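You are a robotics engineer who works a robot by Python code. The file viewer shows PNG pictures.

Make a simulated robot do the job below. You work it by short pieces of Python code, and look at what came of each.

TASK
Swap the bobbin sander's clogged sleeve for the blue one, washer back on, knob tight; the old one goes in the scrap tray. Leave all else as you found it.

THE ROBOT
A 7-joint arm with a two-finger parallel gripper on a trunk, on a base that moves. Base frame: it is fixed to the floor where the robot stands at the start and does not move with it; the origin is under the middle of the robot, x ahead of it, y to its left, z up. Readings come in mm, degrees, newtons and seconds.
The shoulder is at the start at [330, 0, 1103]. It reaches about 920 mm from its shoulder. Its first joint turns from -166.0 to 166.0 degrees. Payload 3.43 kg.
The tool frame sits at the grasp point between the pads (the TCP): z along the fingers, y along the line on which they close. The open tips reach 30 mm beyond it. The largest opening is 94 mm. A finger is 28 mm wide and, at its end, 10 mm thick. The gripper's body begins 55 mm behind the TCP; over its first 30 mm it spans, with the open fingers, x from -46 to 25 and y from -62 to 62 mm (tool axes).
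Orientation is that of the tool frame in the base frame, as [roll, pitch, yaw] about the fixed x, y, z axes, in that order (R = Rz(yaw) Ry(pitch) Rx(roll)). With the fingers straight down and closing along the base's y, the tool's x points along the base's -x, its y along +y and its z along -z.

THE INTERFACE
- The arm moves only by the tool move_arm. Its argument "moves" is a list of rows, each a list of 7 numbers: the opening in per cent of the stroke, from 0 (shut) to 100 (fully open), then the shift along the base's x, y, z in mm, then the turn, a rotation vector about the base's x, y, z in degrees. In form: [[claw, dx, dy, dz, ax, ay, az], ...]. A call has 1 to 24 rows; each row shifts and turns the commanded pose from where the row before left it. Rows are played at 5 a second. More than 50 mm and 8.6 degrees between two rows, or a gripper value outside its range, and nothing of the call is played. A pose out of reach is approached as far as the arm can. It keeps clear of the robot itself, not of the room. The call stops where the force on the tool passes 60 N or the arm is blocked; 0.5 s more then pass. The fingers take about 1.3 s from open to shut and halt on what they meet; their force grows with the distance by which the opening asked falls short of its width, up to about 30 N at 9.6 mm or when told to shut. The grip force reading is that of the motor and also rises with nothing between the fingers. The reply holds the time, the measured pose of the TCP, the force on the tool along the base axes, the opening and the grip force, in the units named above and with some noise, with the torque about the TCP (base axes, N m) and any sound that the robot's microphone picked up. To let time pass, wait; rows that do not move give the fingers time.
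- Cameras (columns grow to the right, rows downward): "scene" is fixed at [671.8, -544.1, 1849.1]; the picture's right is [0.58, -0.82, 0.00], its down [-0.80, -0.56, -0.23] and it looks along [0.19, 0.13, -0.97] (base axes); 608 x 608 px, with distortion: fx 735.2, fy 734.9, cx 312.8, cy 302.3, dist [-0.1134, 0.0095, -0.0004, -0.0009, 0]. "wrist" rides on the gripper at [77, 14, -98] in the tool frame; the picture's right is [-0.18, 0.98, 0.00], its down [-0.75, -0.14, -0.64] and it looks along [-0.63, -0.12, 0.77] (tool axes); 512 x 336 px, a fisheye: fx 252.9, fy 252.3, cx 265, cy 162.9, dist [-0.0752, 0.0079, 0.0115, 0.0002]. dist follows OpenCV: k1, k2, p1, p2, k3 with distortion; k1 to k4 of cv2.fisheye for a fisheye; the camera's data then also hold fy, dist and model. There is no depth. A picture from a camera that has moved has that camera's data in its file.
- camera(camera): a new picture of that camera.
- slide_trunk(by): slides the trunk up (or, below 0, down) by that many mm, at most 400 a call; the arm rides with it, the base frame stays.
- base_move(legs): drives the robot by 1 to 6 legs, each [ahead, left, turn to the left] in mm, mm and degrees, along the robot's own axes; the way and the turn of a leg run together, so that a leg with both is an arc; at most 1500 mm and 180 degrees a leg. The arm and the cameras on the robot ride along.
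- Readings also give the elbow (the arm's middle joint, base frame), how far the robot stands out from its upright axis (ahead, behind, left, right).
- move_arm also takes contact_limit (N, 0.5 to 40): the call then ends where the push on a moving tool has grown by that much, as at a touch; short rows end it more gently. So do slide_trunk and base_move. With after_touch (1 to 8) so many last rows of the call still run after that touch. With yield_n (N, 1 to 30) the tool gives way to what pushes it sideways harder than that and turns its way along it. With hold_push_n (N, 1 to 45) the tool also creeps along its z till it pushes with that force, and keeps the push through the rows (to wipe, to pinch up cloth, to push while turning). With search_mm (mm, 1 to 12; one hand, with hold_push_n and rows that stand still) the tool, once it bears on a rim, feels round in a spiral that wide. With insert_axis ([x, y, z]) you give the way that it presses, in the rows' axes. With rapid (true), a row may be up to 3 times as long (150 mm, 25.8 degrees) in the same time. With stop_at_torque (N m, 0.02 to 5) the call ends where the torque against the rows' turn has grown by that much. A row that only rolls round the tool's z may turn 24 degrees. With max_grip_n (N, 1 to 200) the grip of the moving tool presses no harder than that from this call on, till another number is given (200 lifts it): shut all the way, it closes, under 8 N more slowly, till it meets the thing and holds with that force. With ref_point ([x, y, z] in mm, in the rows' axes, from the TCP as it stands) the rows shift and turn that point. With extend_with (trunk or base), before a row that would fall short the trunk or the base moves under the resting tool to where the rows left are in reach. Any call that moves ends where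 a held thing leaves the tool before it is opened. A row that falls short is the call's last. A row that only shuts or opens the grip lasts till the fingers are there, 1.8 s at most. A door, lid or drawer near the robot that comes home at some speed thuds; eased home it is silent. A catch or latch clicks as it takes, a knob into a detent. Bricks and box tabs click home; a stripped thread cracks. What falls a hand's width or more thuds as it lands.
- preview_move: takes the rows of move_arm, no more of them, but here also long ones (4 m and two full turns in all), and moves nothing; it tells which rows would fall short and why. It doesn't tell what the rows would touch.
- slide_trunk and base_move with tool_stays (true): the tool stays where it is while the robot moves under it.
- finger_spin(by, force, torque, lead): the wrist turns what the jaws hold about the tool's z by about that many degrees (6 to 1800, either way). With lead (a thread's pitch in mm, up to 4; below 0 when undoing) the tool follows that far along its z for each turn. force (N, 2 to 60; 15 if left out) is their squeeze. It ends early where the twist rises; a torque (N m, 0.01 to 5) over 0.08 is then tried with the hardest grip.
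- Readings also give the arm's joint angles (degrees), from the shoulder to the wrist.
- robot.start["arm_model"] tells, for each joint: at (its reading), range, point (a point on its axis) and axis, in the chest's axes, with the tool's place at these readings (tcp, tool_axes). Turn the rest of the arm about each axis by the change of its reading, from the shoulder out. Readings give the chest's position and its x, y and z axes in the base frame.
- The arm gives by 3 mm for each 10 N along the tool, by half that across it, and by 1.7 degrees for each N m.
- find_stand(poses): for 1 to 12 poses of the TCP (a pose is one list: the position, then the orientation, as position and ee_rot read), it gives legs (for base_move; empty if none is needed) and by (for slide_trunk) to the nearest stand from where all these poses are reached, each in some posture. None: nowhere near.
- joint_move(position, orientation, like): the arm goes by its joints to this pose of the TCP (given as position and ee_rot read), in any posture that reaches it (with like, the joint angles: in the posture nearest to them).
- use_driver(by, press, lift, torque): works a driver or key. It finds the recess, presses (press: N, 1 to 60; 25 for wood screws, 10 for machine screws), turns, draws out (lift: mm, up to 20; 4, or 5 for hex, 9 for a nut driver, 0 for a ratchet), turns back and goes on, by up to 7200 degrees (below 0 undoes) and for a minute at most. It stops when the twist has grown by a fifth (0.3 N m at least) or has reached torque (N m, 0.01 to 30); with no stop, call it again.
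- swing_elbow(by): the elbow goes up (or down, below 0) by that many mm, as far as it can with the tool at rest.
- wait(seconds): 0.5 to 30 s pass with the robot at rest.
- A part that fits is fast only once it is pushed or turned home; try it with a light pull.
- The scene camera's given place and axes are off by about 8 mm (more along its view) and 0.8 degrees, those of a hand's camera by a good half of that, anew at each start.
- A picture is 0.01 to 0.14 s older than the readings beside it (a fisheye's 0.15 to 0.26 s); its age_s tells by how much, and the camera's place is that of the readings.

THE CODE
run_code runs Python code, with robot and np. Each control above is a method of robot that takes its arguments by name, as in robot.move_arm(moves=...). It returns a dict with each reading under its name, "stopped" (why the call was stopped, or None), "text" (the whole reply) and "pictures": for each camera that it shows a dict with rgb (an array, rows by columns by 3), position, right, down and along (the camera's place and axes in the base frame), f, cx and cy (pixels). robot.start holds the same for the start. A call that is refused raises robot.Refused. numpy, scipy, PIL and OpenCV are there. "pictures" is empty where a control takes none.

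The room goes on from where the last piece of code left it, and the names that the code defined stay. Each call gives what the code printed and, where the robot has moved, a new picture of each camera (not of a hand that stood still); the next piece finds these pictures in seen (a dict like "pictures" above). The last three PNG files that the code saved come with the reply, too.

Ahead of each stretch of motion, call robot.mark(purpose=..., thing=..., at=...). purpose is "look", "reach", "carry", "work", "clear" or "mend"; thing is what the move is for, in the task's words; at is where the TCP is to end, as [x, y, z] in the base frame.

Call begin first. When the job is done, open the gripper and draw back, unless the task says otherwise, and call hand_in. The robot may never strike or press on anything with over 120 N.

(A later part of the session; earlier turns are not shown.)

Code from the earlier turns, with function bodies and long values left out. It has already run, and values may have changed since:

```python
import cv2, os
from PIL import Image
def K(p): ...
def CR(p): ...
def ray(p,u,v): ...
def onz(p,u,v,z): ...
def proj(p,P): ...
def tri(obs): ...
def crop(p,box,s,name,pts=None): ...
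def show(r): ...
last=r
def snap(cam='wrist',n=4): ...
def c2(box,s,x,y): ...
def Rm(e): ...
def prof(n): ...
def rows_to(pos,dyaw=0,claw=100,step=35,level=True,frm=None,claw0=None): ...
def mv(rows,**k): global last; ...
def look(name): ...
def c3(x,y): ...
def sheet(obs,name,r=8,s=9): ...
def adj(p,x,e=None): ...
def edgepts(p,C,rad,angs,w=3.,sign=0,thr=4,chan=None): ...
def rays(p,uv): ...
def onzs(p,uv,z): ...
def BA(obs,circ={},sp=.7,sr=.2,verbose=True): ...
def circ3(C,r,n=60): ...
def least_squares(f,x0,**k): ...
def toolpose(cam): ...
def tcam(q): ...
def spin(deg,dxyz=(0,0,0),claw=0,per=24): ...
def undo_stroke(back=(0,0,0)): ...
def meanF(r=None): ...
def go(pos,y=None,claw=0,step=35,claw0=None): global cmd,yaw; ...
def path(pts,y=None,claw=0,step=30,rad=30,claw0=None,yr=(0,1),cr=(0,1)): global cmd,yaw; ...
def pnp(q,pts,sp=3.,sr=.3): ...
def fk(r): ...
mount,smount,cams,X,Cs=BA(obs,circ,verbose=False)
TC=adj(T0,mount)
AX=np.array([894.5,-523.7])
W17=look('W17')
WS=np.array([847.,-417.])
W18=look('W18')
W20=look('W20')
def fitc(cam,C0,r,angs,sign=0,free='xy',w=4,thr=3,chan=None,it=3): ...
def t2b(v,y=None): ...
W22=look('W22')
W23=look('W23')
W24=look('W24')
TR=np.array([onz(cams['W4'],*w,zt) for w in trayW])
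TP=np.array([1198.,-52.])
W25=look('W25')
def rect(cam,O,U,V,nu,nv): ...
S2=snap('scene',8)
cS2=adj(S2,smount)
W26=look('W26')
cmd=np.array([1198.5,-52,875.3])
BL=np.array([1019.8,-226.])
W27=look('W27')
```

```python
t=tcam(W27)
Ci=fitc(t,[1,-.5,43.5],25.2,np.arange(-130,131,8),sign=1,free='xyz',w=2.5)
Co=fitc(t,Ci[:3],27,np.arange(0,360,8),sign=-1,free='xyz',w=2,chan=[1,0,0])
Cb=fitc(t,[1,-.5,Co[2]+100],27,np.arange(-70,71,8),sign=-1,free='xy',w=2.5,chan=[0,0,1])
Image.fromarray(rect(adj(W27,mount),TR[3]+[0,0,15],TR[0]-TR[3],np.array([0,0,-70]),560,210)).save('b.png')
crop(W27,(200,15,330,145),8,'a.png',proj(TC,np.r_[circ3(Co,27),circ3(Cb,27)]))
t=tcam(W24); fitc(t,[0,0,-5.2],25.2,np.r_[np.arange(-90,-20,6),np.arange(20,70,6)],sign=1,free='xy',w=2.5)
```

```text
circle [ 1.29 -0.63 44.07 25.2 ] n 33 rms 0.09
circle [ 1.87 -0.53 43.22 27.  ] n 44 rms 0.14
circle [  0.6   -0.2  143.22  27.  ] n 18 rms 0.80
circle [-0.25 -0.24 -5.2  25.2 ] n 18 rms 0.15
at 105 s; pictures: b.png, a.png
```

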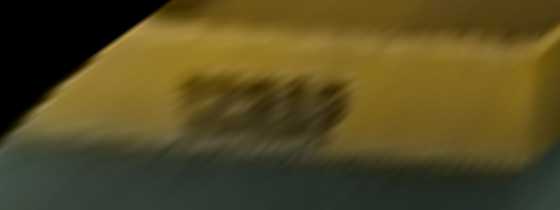

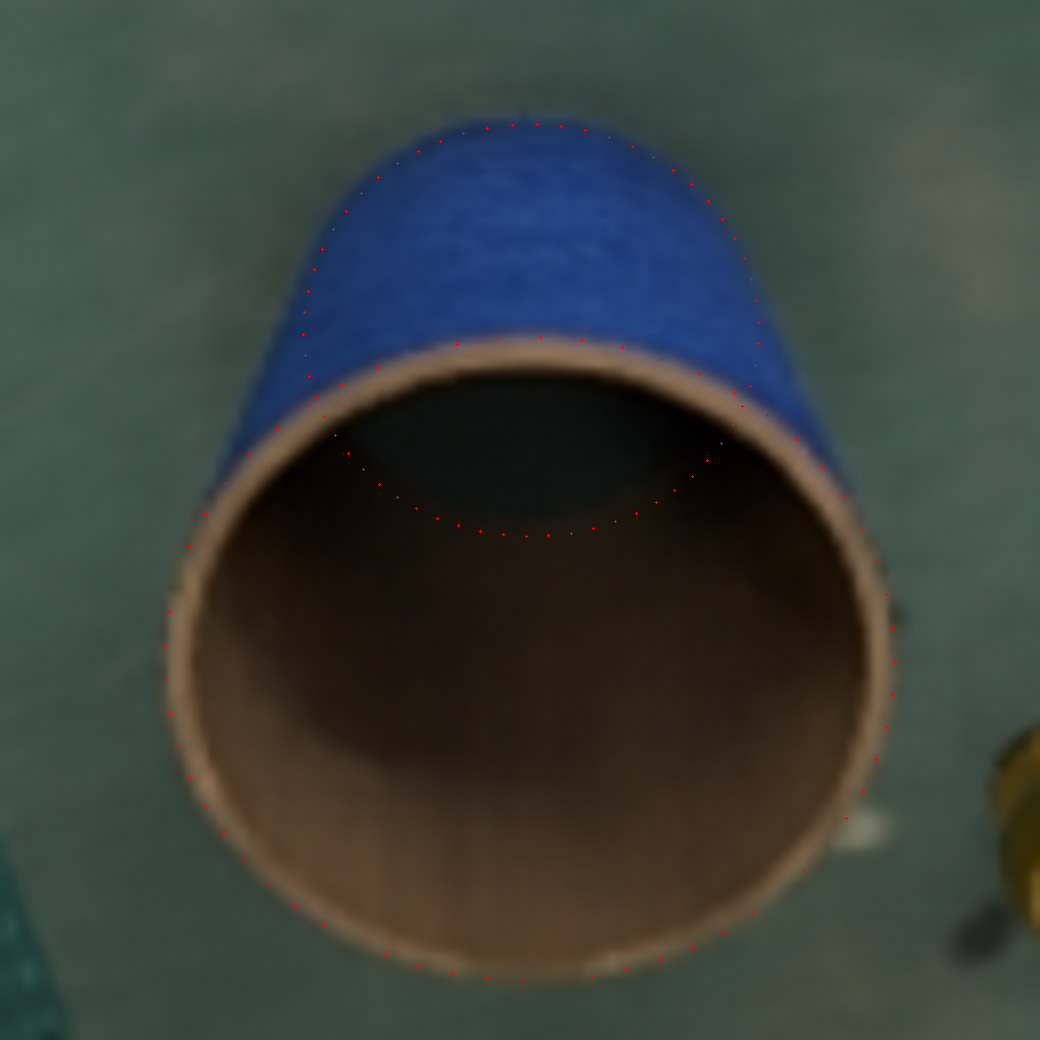

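```python
mv(go(cmd+t2b([1.5,-.35,49.]),claw=70,claw0=80,step=14)+[[0]*7])
W28=look('W28'); t=tcam(W28)
Ci=fitc(t,[0,0,-5.2],25.2,np.r_[np.arange(-90,-20,6),np.arange(20,70,6)],sign=1,free='xy',w=2.5)
crop(W28,(130,0,400,230),5,'a.png',proj(TC,np.r_[circ3([0,0,-5.2],27),circ3([0,0,94.8],27)]))
```

```text
{'stopped': None, 't': 107.4, 'position': [1018.3, -226.6, 873.9], 'ee_rot': [179.9, 0.0, 150.1], 'contact_force': [-0.4, 0.1, 0.9], 'torque': [-0.01, 0.01, 0.0], 'width': 53.0, 'finger_force': 17.0, 'joint angles': [-36.0, 72.8, 101.2, 105.0, -70.3, -84.2, -42.2]}
    ["joints allow a turn about the tool's z of: [220.0, -150.0]"]
circle [-1.72 -0.19 -5.2  25.2 ] n 20 rms 0.22
at 107 s; pictures: scene, wrist, a.png
```

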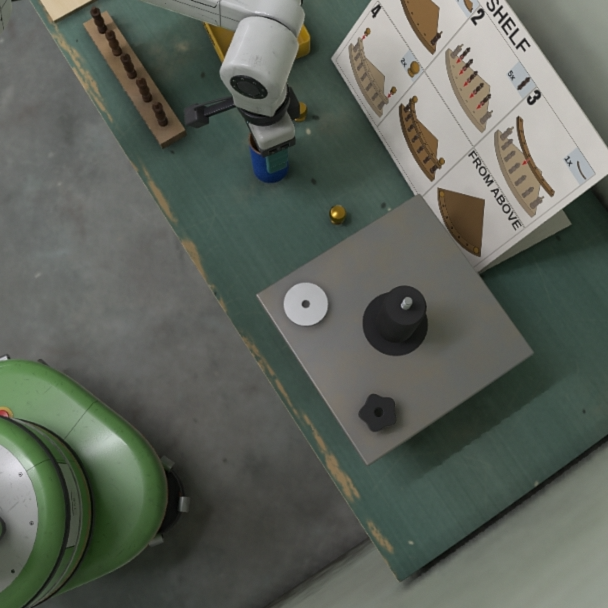

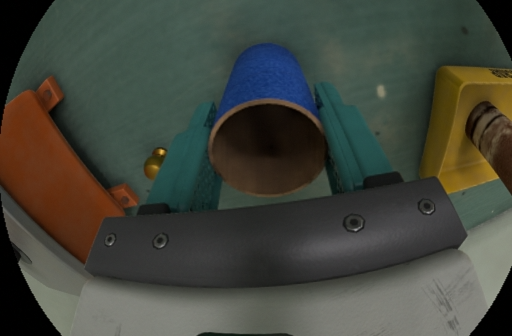

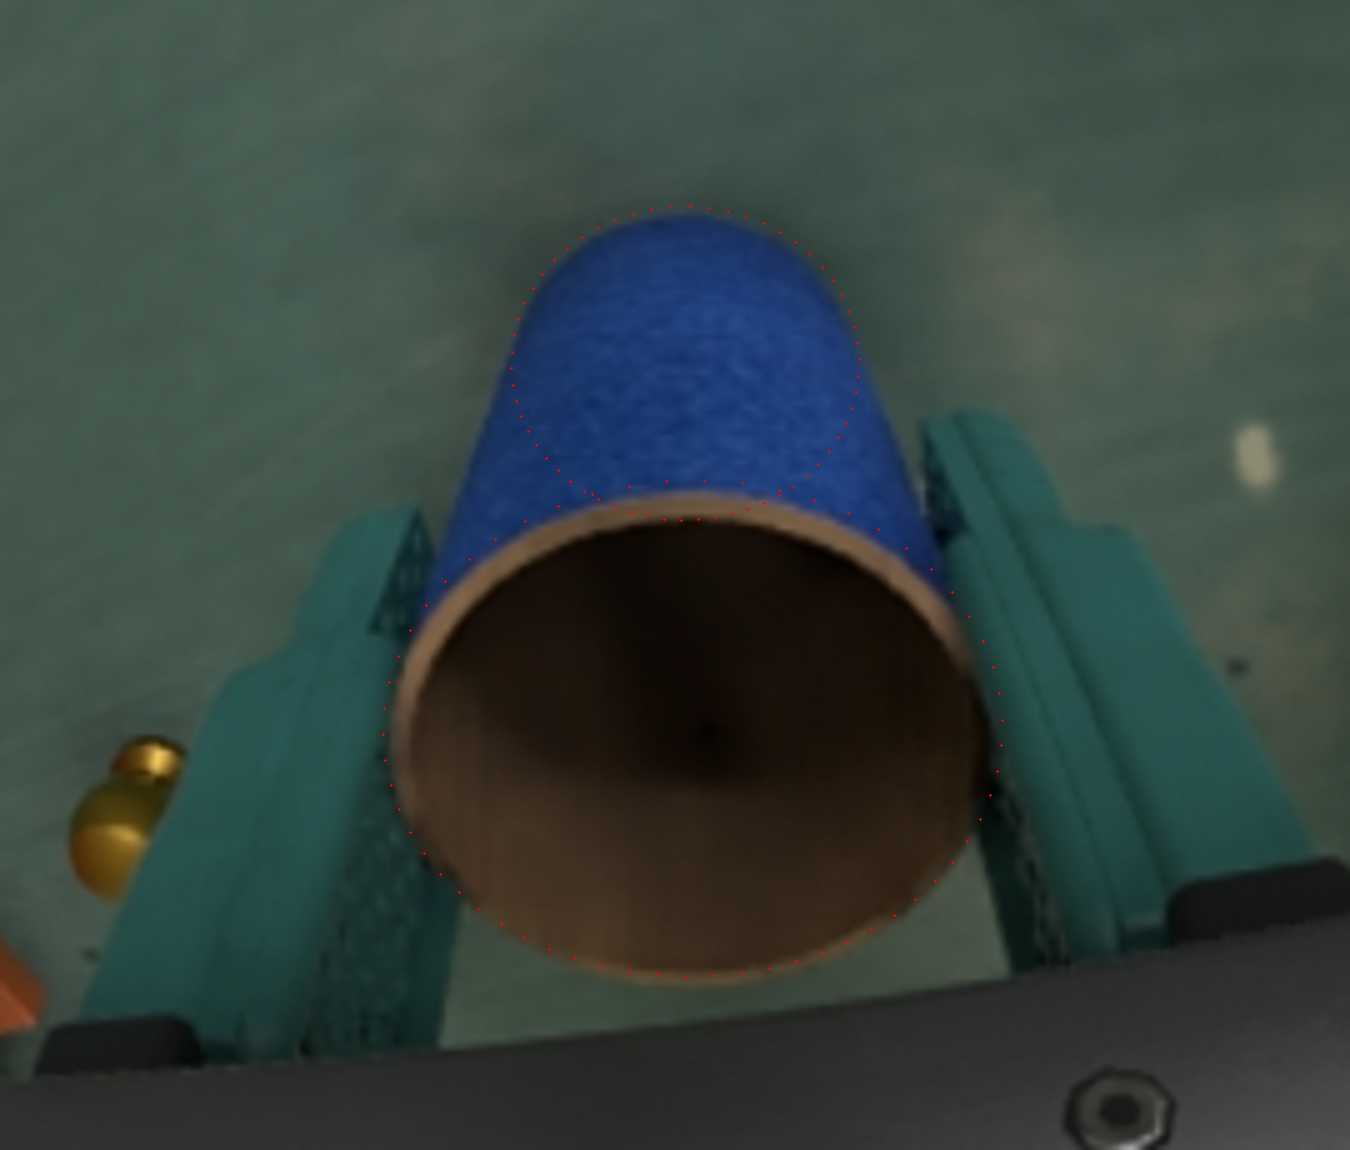

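```python
A2=AX+t2b([1.5,0,0])[:2]
robot.mark(purpose='carry',thing='blue sleeve',at=[893,-523,1008])
mv(path([[*cmd[:2],965],[925,-452,1150],[*A2,1150],[*A2,1117]],rad=45,step=33))
W29=look('W29'); t=tcam(W29)
Ci=fitc(t,[-1.5,0,-5.2],25.2,np.r_[np.arange(-90,-20,6),np.arange(20,70,6)],sign=1,free='xy',w=2.5)
Cb=fitc(t,[-1.5,0,94.8],27,np.arange(-70,71,6),sign=-1,free='xy',w=2.5)
Cp=fitc(t,[-1.5,0,1117-913.4],41.6,np.arange(-100,101,6),sign=1,free='xyz')
Cp=fitc(t,[-1.5,0,1117-913.4],41.6,np.arange(-100,101,6),sign=1,free='xy')
for q,z in ((W22,1007.3),(W23,1025.8),(W24,1145)):
    fitc(tcam(q),[0,0,z-913.4],41.6,np.arange(-100,101,6),sign=1,free='xy'); fitc(tcam(q),[0,0,94.8],27,np.arange(-60,61,6),sign=-1,free='xy',w=1.5,chan=[1,0,0])
crop(W29,(200,0,330,110),9,'a.png',proj(TC,np.r_[circ3(Cb,27),circ3(Cp,41.6)]))
S3=snap('scene',6); crop(S3,(350,255,460,365),9,'b.png')
```

```text
{'stopped': None, 't': 111.2, 'position': [893.1, -523.1, 1118.4], 'ee_rot': [179.9, 0.0, 150.2], 'contact_force': [0.1, 0.2, 0.4], 'torque': [-0.02, 0.01, 0.03], 'width': 52.9, 'finger_force': 17.1, 'joint angles': [13.8, 95.7, 83.8, 86.9, -95.3, -96.6, -71.8]}
    ["joints allow a turn about the tool's z of: [240.0, -100.0]"]
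circle [-1.7  -0.33 -5.2  25.2 ] n 17 rms 0.18
circle [-1.19 -0.64 94.8  27.  ] n 20 rms 0.19
circle [ -1.5   -0.85 204.08  41.6 ] n 34 rms 0.13
circle [ -1.47  -0.83 203.6   41.6 ] n 34 rms 0.16
circle [ 0.41 -0.6  93.9  41.6 ] n 34 rms 0.12
circle [ 0.31 -0.28 94.8  27.  ] n 21 rms 0.40
circle [  0.71  -0.58 112.4   41.6 ] n 34 rms 0.26
circle [ 0.2  -0.43 94.8  27.  ] n 21 rms 0.15
circle [  1.14  -0.64 231.6   41.6 ] n 34 rms 0.16
circle [ 0.19 -0.36 94.8  27.  ] n 20 rms 0.24
at 111 s; pictures: scene, wrist, a.png, b.png
```

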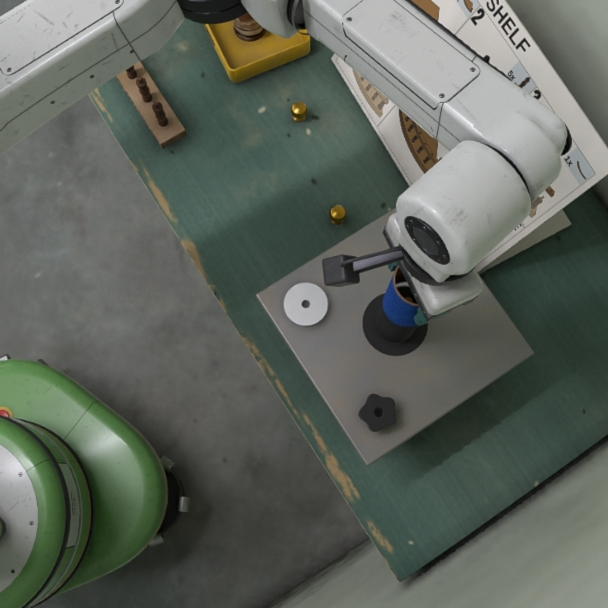

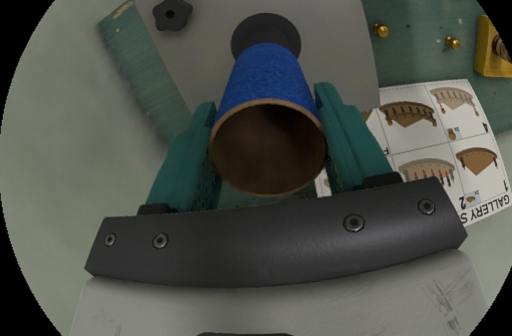

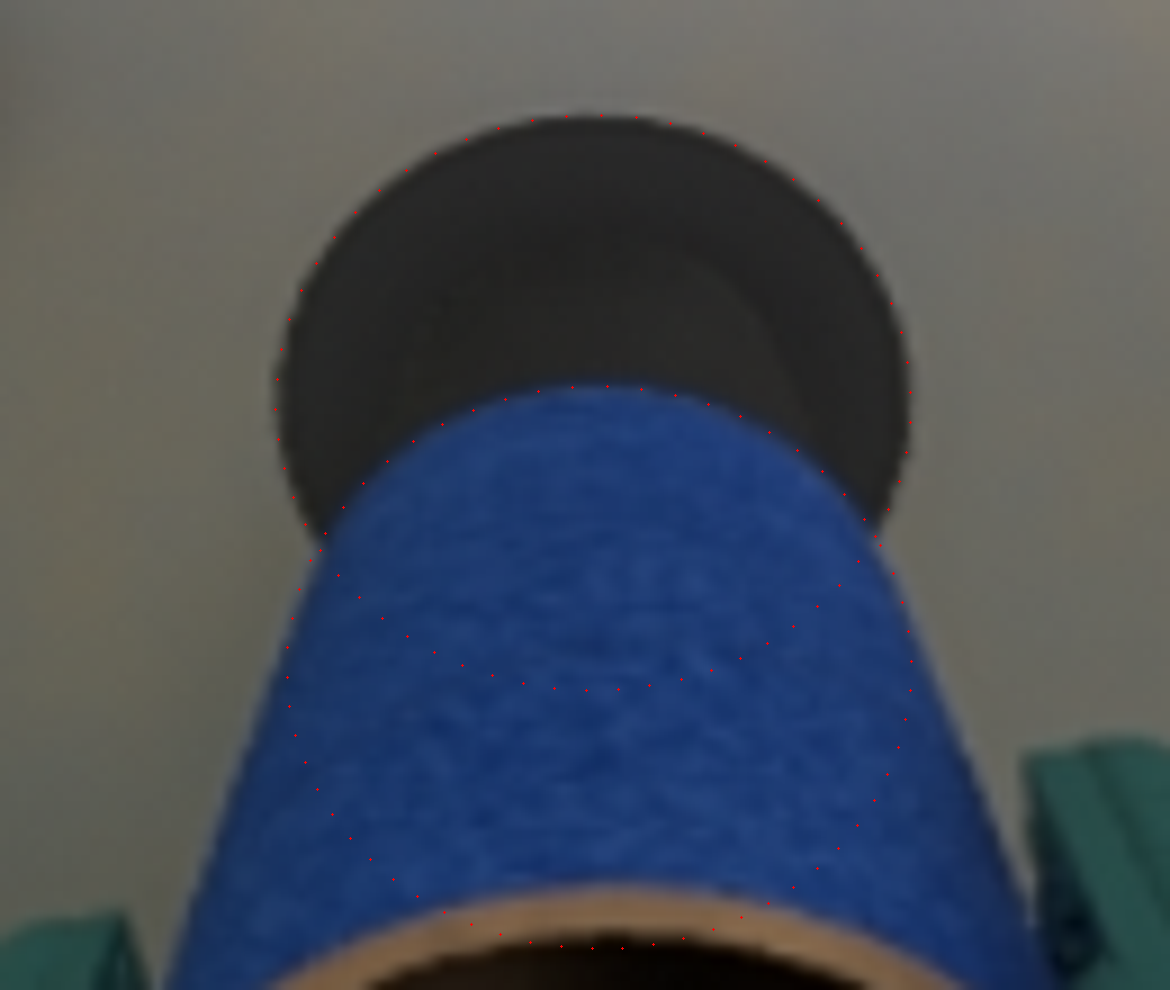

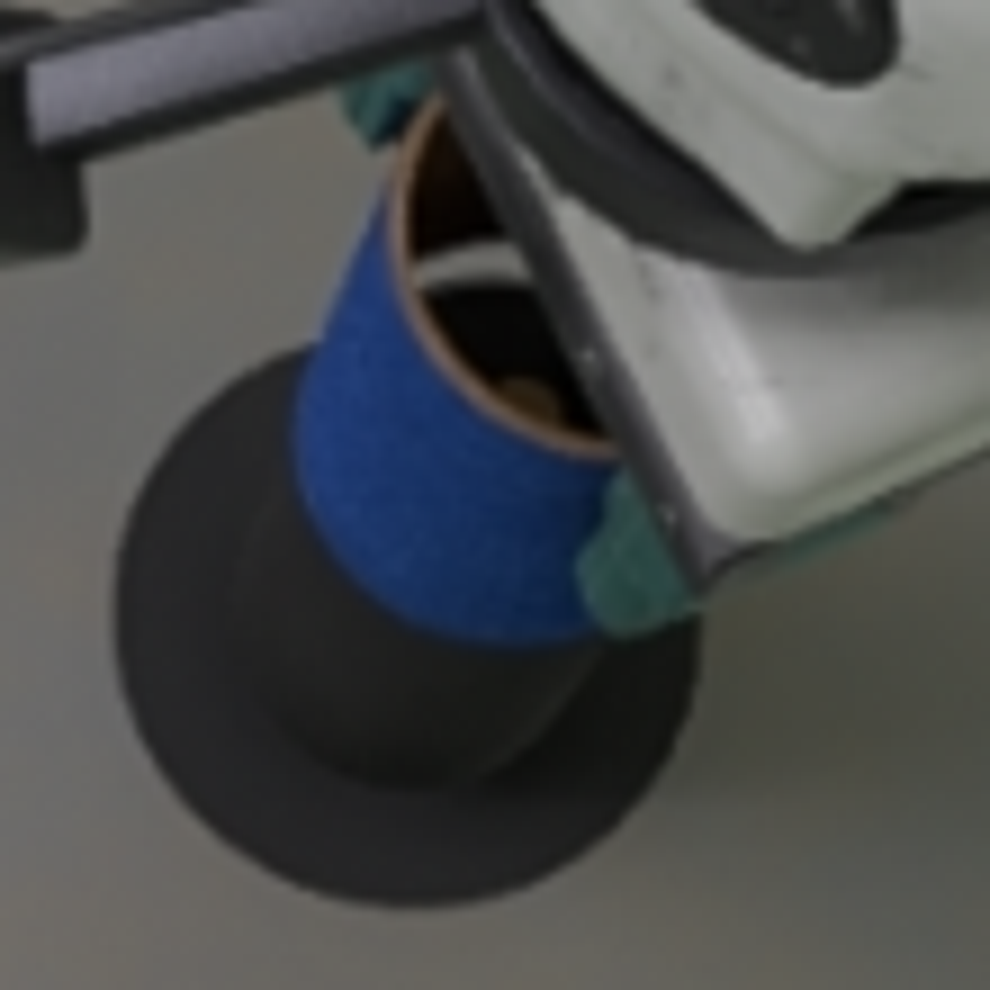

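```python
robot.mark(purpose='work',thing='blue sleeve',at=[893,-523,1008])
d=t2b([-.4,-.1,0])
rows=go(cmd+d+[0,0,-4],step=5); rows+=go([*cmd[:2],1085],step=4)
mv(rows,contact_limit=11)
```

```text
{'stopped': None, 't': 113.6, 'position': [892.6, -522.8, 1086.4], 'ee_rot': [179.8, -0.2, 150.2], 'contact_force': [-0.6, 0.4, -0.4], 'torque': [0.05, 0.08, -0.04], 'width': 52.9, 'finger_force': 17.2, 'joint angles': [13.7, 92.8, 85.4, 87.6, -92.7, -94.9, -72.0]}
    ["joints allow a turn about the tool's z of: [240.0, -100.0]"]
at 114 s; pictures: scene, wrist
```

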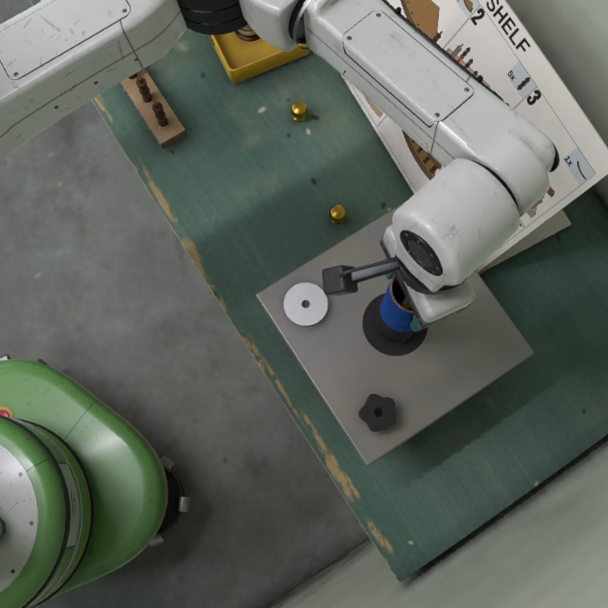

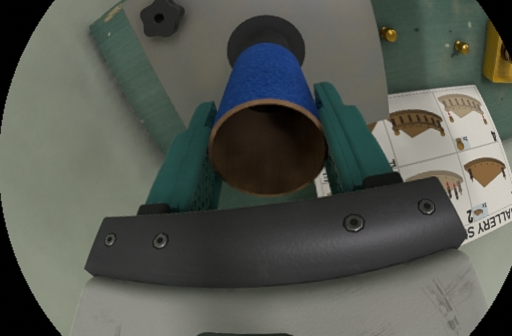

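```python
rows=[[0,0,0,-5,0,0,0]]*14+[[0,0,0,-3,0,0,0]]+[[0,0,0,-1.5,0,0,0]]*6; cmd[2]-=82
mv(rows,contact_limit=14)
W30=look('W30'); t=tcam(W30)
Ci=fitc(t,[-1.5,0,-5.2],25.2,np.r_[np.arange(-90,-20,6),np.arange(20,70,6)],sign=1,free='xy',w=2.5)
Cp=fitc(t,[-1.5,0,94],41.6,np.arange(-100,101,6),sign=1,free='xyz')
fitc(tcam(W22),[0,0,94],41.6,np.arange(-100,101,6),sign=1,free='xyz')
crop(W30,(130,0,400,230),5,'a.png'); crop(W22,(130,0,400,230),5,'b.png'); print(cmd,fk(last))
```

```text
{'stopped': None, 't': 118.1, 'position': [892.6, -522.6, 1010.3], 'ee_rot': [179.9, -0.1, 150.1], 'contact_force': [-3.2, 1.1, 13.1], 'torque': [0.06, -0.01, 0.0], 'width': 53.0, 'finger_force': 17.6, 'joint angles': [13.4, 87.1, 91.1, 88.2, -87.1, -88.9, -72.1]}
    ["joints allow a turn about the tool's z of: [240.0, -100.0]"]
circle [-1.66 -0.22 -5.2  25.2 ] n 21 rms 0.16
circle [-1.04 -0.46 94.16 41.6 ] n 34 rms 0.11
circle [ 0.47 -0.55 93.18 41.6 ] n 34 rms 0.08
[ 893.5  -523.24 1003.  ] (array([ 892.05, -523.59, 1010.14]), array([179.9 ,   0.03, 150.07]))
at 118 s; pictures: scene, wrist, a.png, b.png
```

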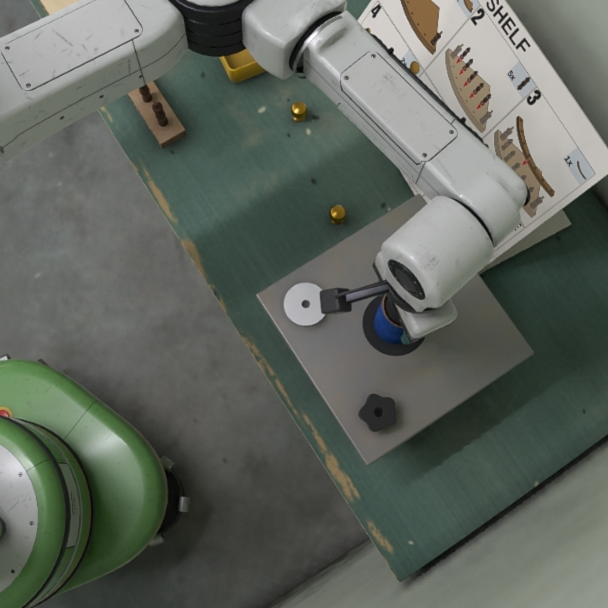

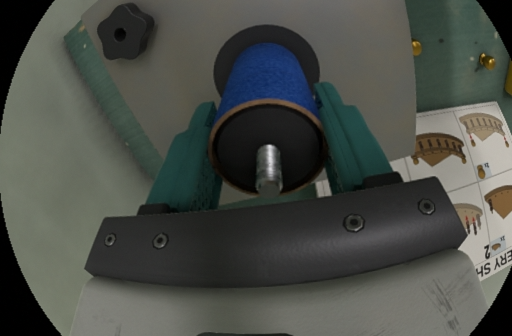

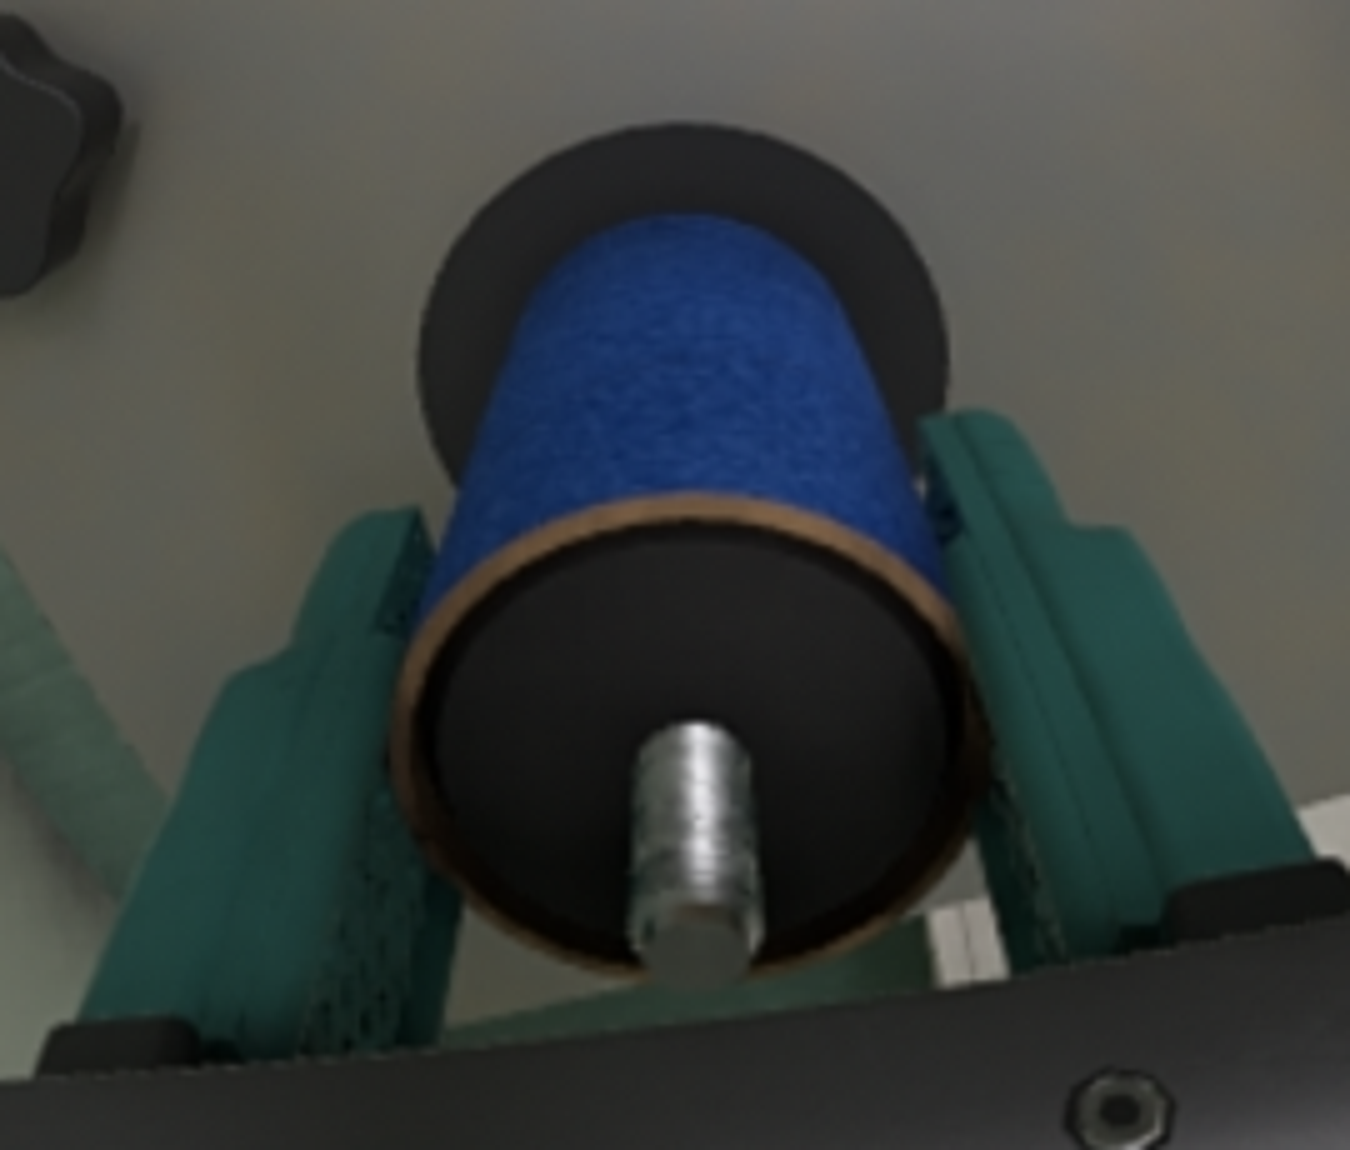

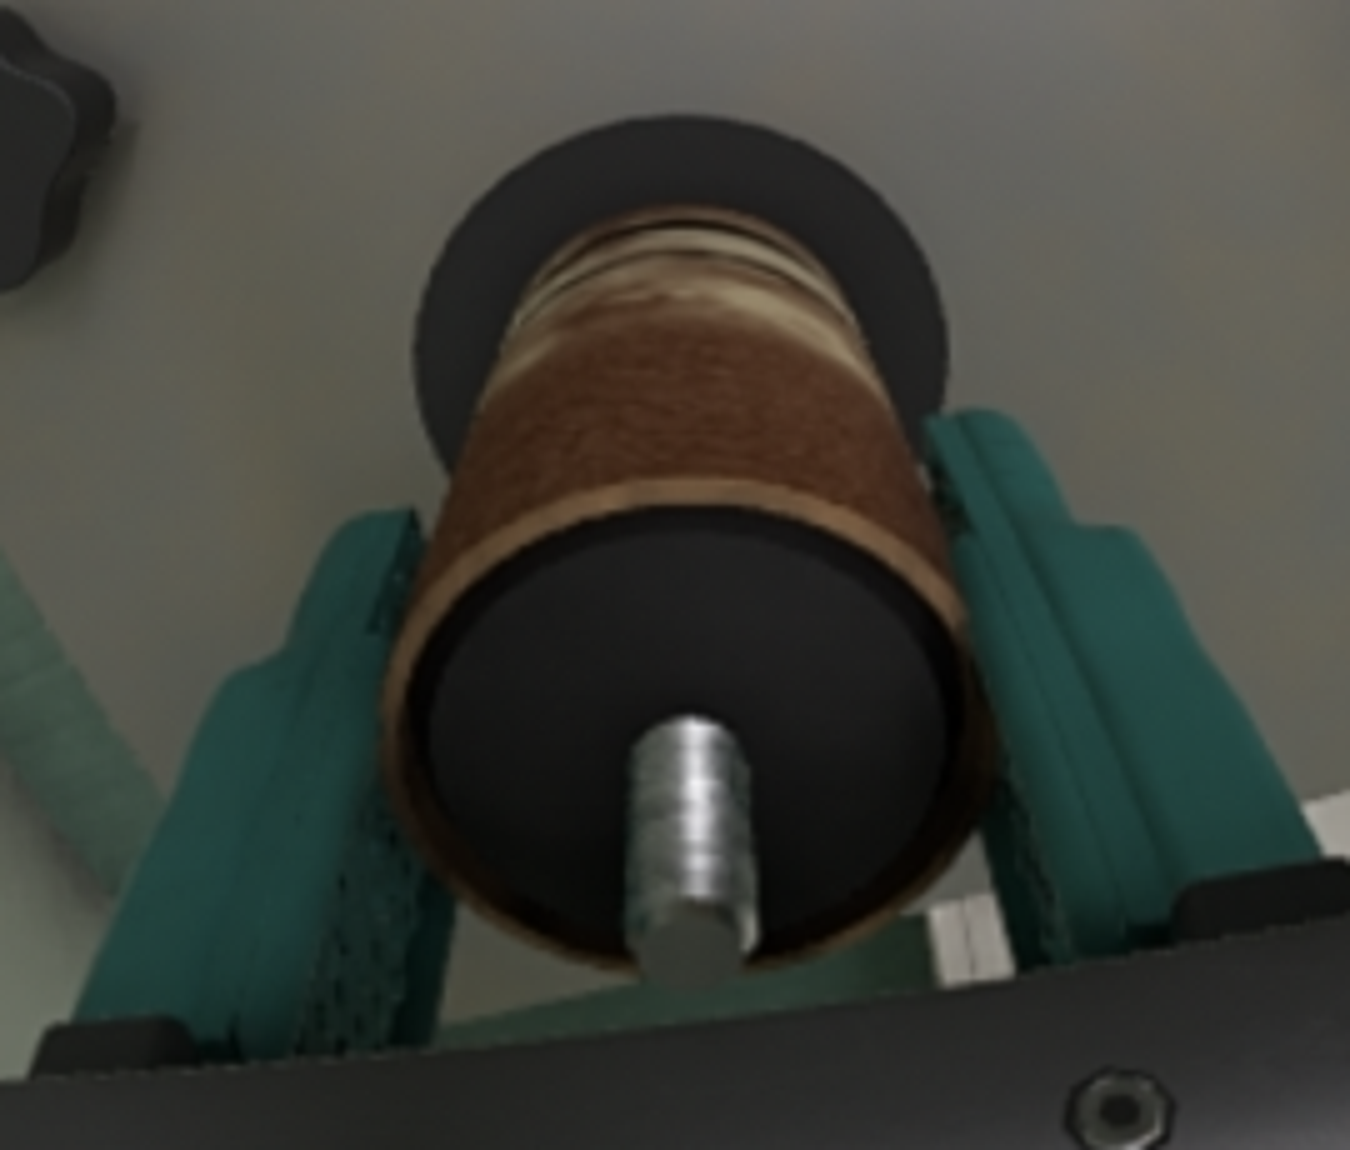

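```python
robot.mark(purpose='clear',thing='blue sleeve',at=[893,-523,1085])
mv([[0,0,0,3.5,0,0,0],[76,0,0,0,0,0,0]]); cmd[2]+=3.5
robot.mark(purpose='reach',thing='washer',at=[847,-417,944])
mv(path([[*cmd[:2],1097],[*WS,1097],[*WS,966]],y=114,claw=76,rad=32,yr=(.2,.7)))
W31=look('W31'); t=tcam(W31)
Cw=fitc(t,[-.5,0,45.5],27.9,np.arange(0,360,8),sign=-1,free='xyz')
for q in (W17,W18,W20): fitc(tcam(q),[-.5,0,24],27.9,np.r_[np.arange(-60,61,6),np.arange(125,236,6)],sign=-1,free='xyz')
crop(W31,(170,0,370,180),6,'a.png',proj(TC,circ3(Cw,27.9)))
```

```text
{'stopped': None, 't': 119.2, 'position': [892.9, -523.2, 1008.3], 'ee_rot': [179.9, -0.1, 150.2], 'contact_force': [-0.3, -0.4, 0.2], 'torque': [-0.01, 0.02, 0.01], 'width': 71.3, 'finger_force': 0.0, 'joint angles': [13.4, 87.0, 91.2, 88.1, -87.0, -88.9, -72.1]}
    ["joints allow a turn about the tool's z of: [240.0, -100.0]"]
{'stopped': None, 't': 122.2, 'position': [847.0, -417.4, 966.0], 'ee_rot': [179.7, -0.1, 114.0], 'contact_force': [0.5, -0.1, 0.7], 'torque': [-0.02, -0.03, 0.01], 'width': 71.3, 'finger_force': 0.0, 'joint angles': [0.9, 82.6, 95.3, 111.9, -80.9, -88.1, -47.6]}
    ["joints allow a turn about the tool's z of: [220.0, -130.0]"]
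circle [ 0.04 -1.72 45.35 27.9 ] n 40 rms 0.20
circle [ 0.03 -0.25 22.67 27.9 ] n 38 rms 0.16
circle [ 0.06 -0.33 22.61 27.9 ] n 38 rms 0.14
circle [ 0.3   0.09 23.38 27.9 ] n 32 rms 0.10
at 122 s; pictures: scene, wrist, a.png
```

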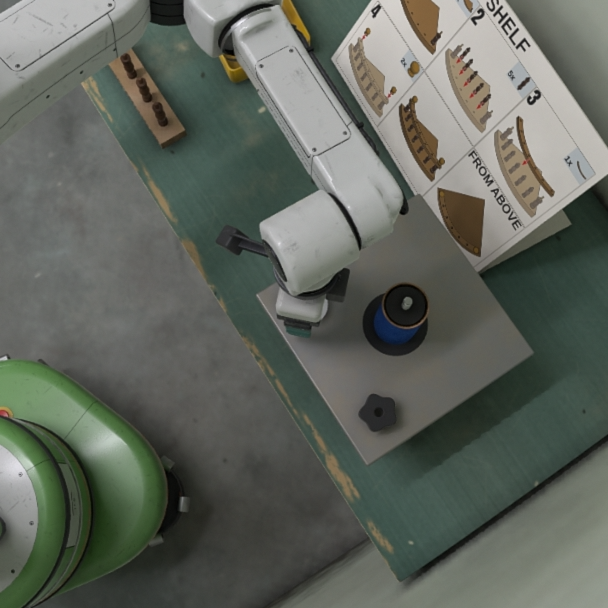

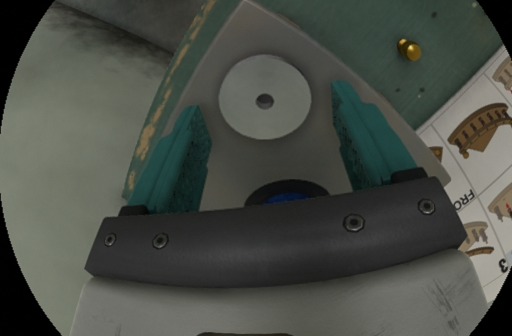

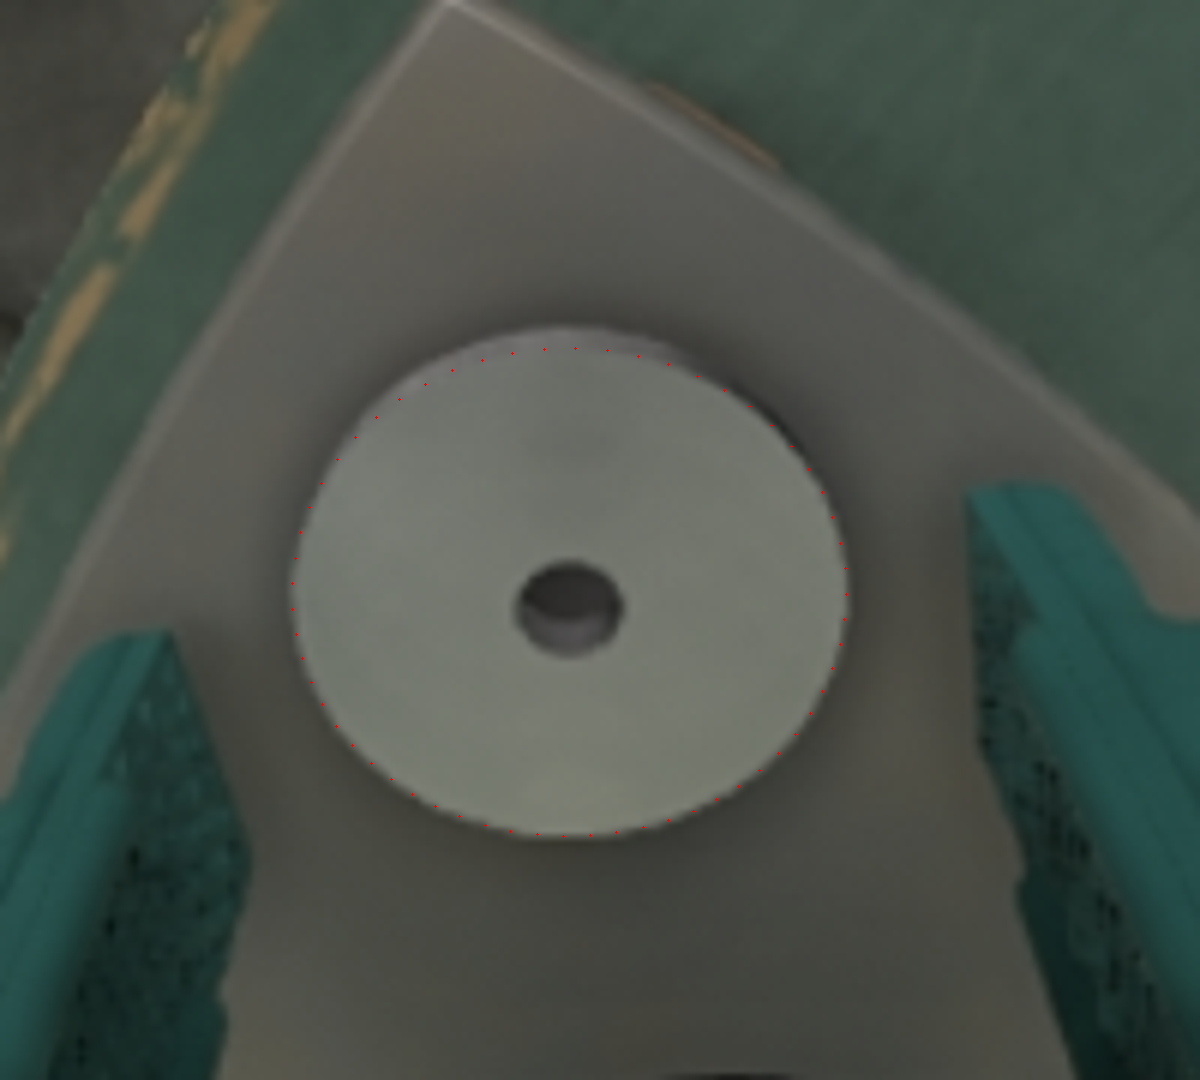

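```python
mv(go(cmd+t2b([0,-1.2,21.7]),claw=70,claw0=76,step=7)+[[0]*7])
W32=look('W32'); t=tcam(W32)
Cw=fitc(t,[0,0,23],27.9,np.r_[np.arange(-60,61,6),np.arange(125,236,6)],sign=-1,free='xyz')
crop(W32,(170,0,370,180),6,'a.png',proj(TC,circ3(Cw,27.9)))
```

```text
{'stopped': None, 't': 124.7, 'position': [846.0, -417.7, 945.8], 'ee_rot': [179.7, 0.0, 113.9], 'contact_force': [1.0, 0.1, 0.2], 'torque': [-0.01, 0.04, 0.02], 'width': 54.2, 'finger_force': 18.0, 'joint angles': [1.0, 81.1, 97.5, 111.3, -78.7, -86.5, -47.6]}
    ["joints allow a turn about the tool's z of: [220.0, -130.0]"]
circle [ 0.04 -0.31 23.49 27.9 ] n 31 rms 0.10
at 125 s; pictures: scene, wrist, a.png
```

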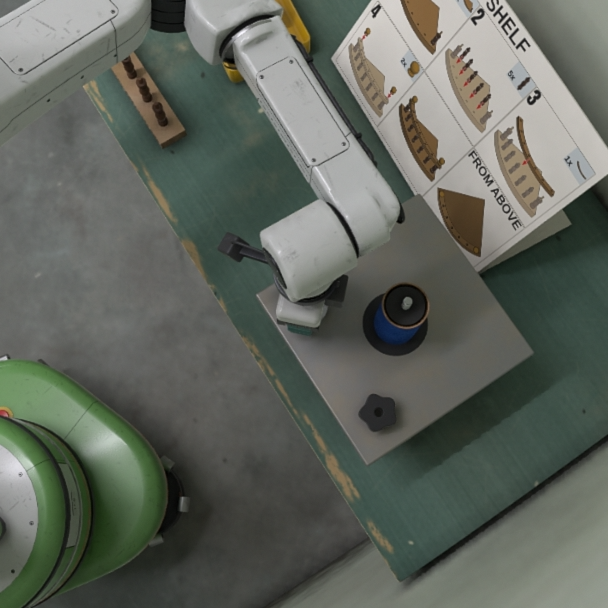

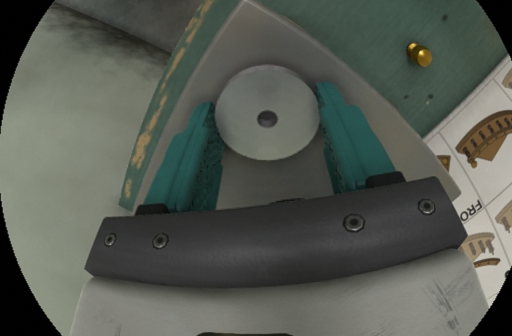

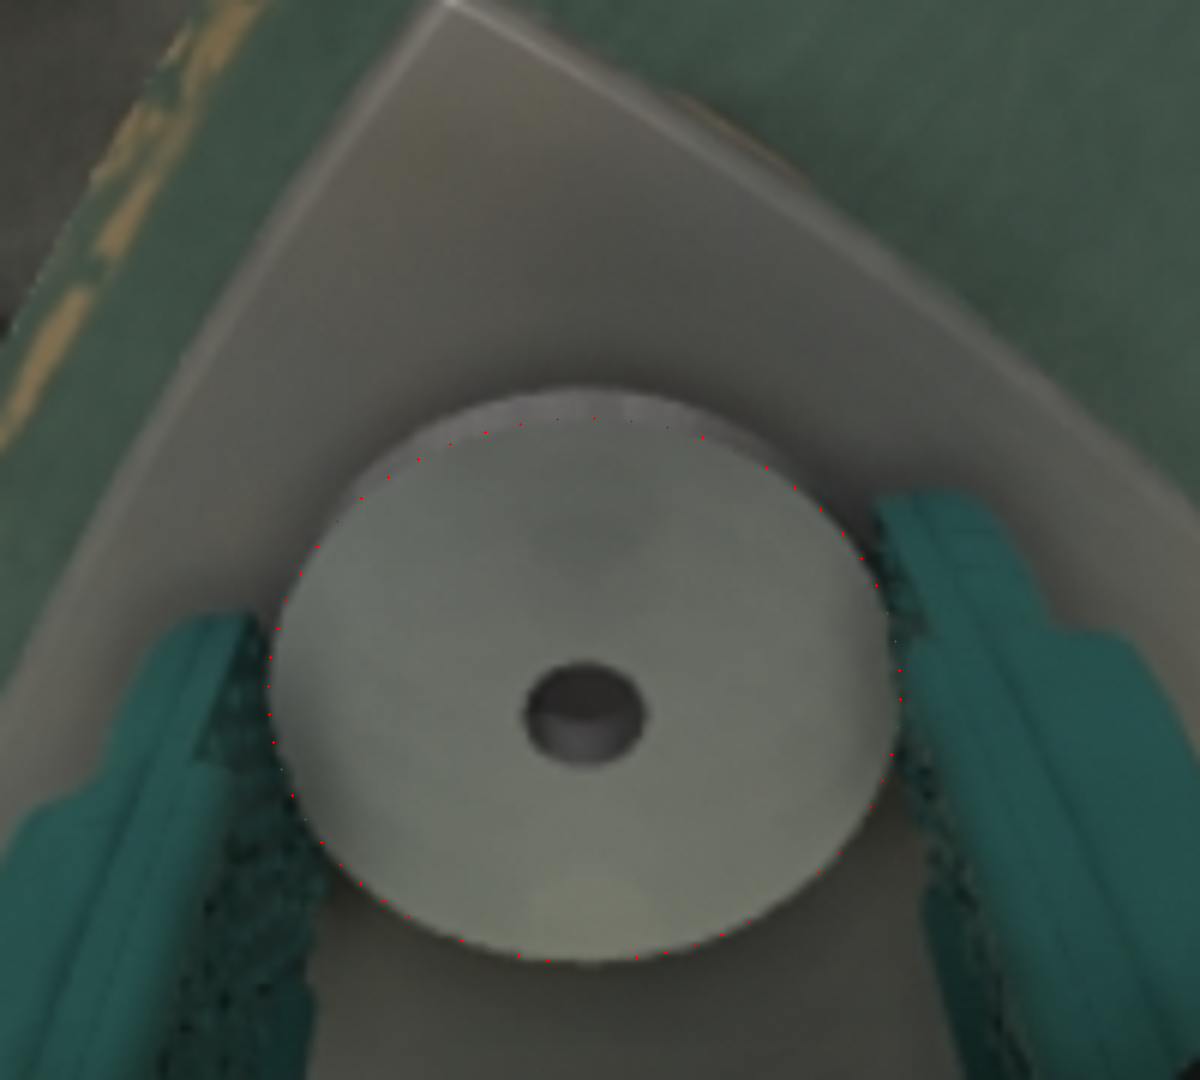

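```python
robot.mark(purpose='carry',thing='washer',at=[894,-524,1045])
A3=AX+[-.7,-.3]
mv(path([[*cmd[:2],1088],[*A3,1088],[*A3,1072]],rad=35))
W33=look('W33')
def align(q,z):
    t=tcam(q)
    a=fitc(t,[0,0,z-913.4],41.6,np.arange(-100,101,6),sign=1,free='xyz')
    b=fitc(t,[0,0,a[2]-100],25.2,np.arange(-54,55,4),sign=1,free='xy',w=2.5,chan=[1,0,0])
    return a,b
a,b=align(W33,1072); align(W18,1078.5)
fitc(tcam(W17),[0,0,132],41.6,np.arange(-100,101,6),sign=1,free='xyz')
Cw=fitc(tcam(W33),[0,0,23],27.9,np.r_[np.arange(-60,61,6),np.arange(125,236,6)],sign=-1,free='xyz')
crop(W33,(170,0,370,180),6,'a.png',proj(TC,np.r_[circ3(b,25.2),circ3(a,41.6)]))
```

```text
{'stopped': None, 't': 127.4, 'position': [894.4, -525.2, 1075.0], 'ee_rot': [179.7, 0.0, 113.9], 'contact_force': [-1.2, -0.2, -0.9], 'torque': [-0.03, 0.02, -0.01], 'width': 54.2, 'finger_force': 17.3, 'joint angles': [13.8, 91.5, 85.6, 87.6, -91.0, -94.6, -35.7]}
    ["joints allow a turn about the tool's z of: [200.0, -140.0]"]
circle [  1.75  -1.58 158.76  41.6 ] n 34 rms 0.13
circle [ 1.67 -0.98 58.76 25.2 ] n 28 rms 0.07
circle [  0.42  -0.83 161.81  41.6 ] n 34 rms 0.11
circle [ 0.73 -0.31 61.81 25.2 ] n 28 rms 0.06
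circle [  0.21   0.01 129.69  41.6 ] n 34 rms 0.11
circle [-0.12 -0.36 23.66 27.9 ] n 38 rms 0.14
at 127 s; pictures: scene, wrist, a.png
```

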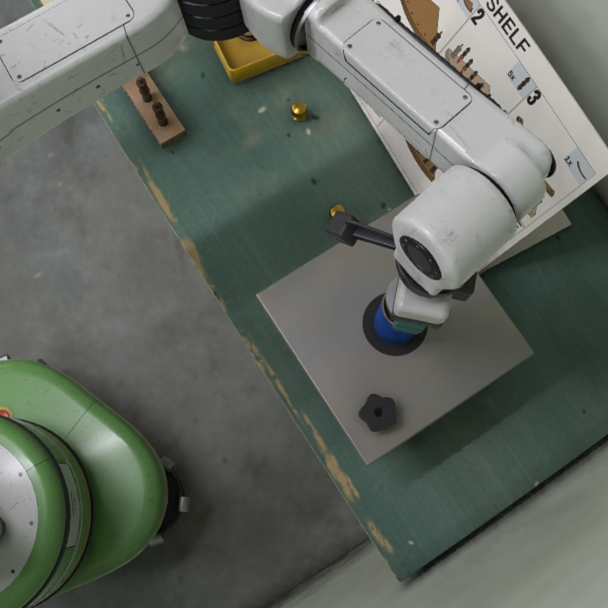

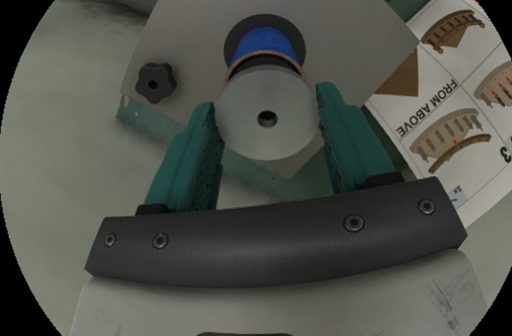

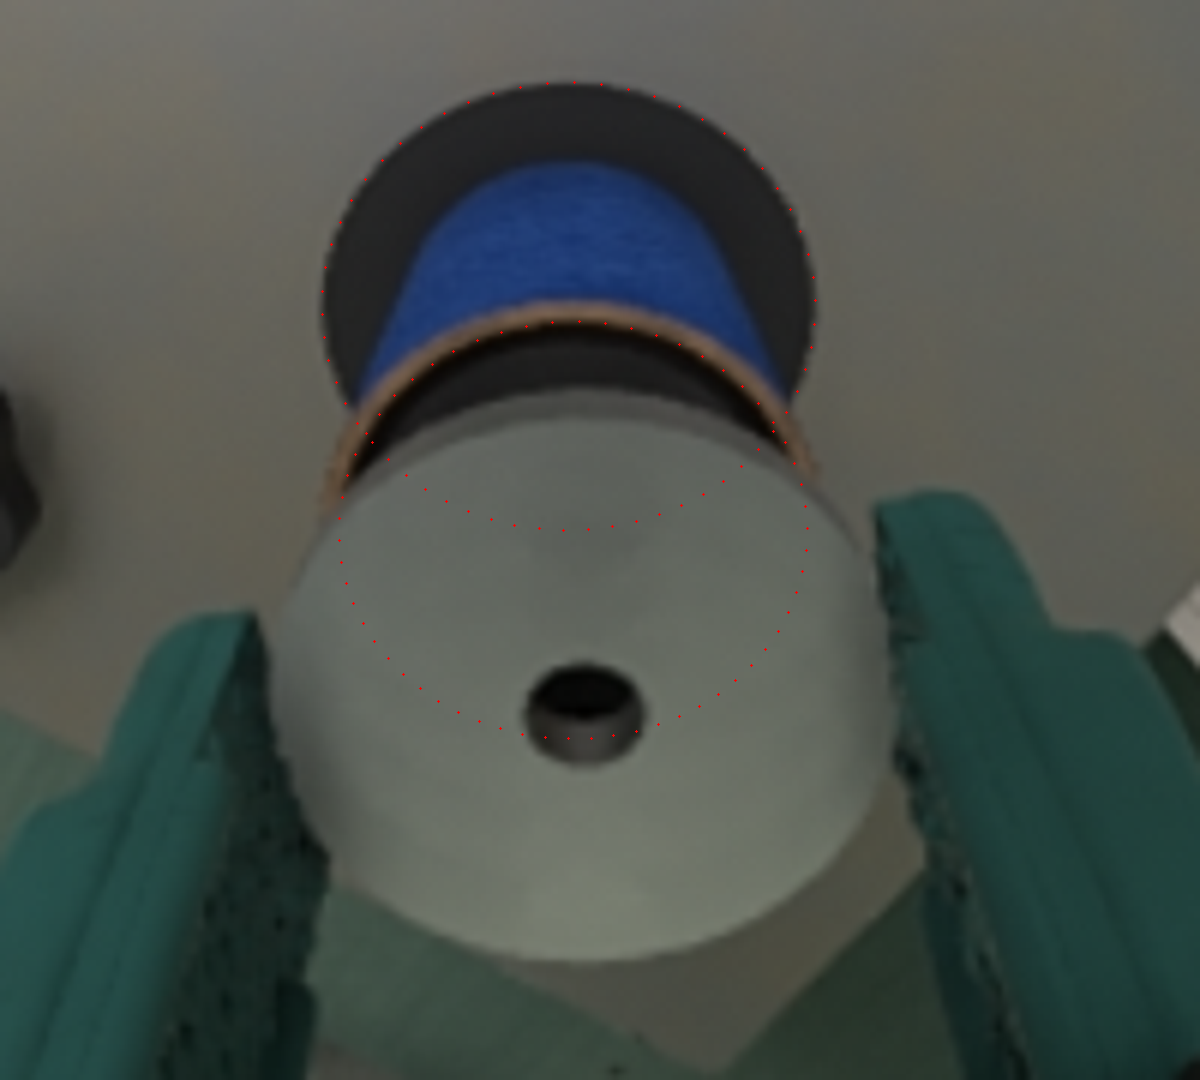

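```python
rows=go(cmd+t2b([1.4,-.55,2]),step=5); rows+=[[0,0,0,-2,0,0,0]]*5+[[0,0,0,-4,0,0,0]]*3+[[0,0,0,-1.5,0,0,0]]*5; cmd[2]-=29.5
mv(rows,contact_limit=4)
W34=look('W34'); t=tcam(W34)
a=fitc(t,[0,0,132],41.6,np.arange(-100,101,6),sign=1,free='xyz')
Cw=fitc(t,[0,0,23],27.9,np.r_[np.arange(-60,61,6),np.arange(125,236,6)],sign=-1,free='xyz')
crop(W34,(170,0,370,180),6,'a.png'); print(cmd,fk(last))
```

```text
{'stopped': "stopped in row 14: the force on the tool changed by as much as was asked; the commanded pose now lies on the row's line, as far along as the tool got", 't': 130.7, 'position': [894.7, -523.9, 1045.7], 'ee_rot': [179.8, 0.0, 113.9], 'contact_force': [0.0, 1.0, 1.6], 'torque': [-0.04, -0.01, 0.0], 'width': 54.2, 'finger_force': 17.7, 'joint angles': [13.5, 89.5, 87.9, 88.3, -89.2, -92.2, -36.1]}
    ["joints allow a turn about the tool's z of: [200.0, -140.0]", "stopped in row 14: the force on the tool changed by as much as was asked; the commanded pose now lies on the row's line, as far along as the tool got"]
circle [ -0.47  -0.62 130.63  41.6 ] n 34 rms 0.12
circle [-0.12 -0.29 23.7  27.9 ] n 39 rms 0.13
[ 892.73 -522.94 1040.5 ] (array([ 892.61, -523.97, 1047.32]), array([179.74,   0.05, 113.98]))
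at 131 s; pictures: scene, wrist, a.png
```

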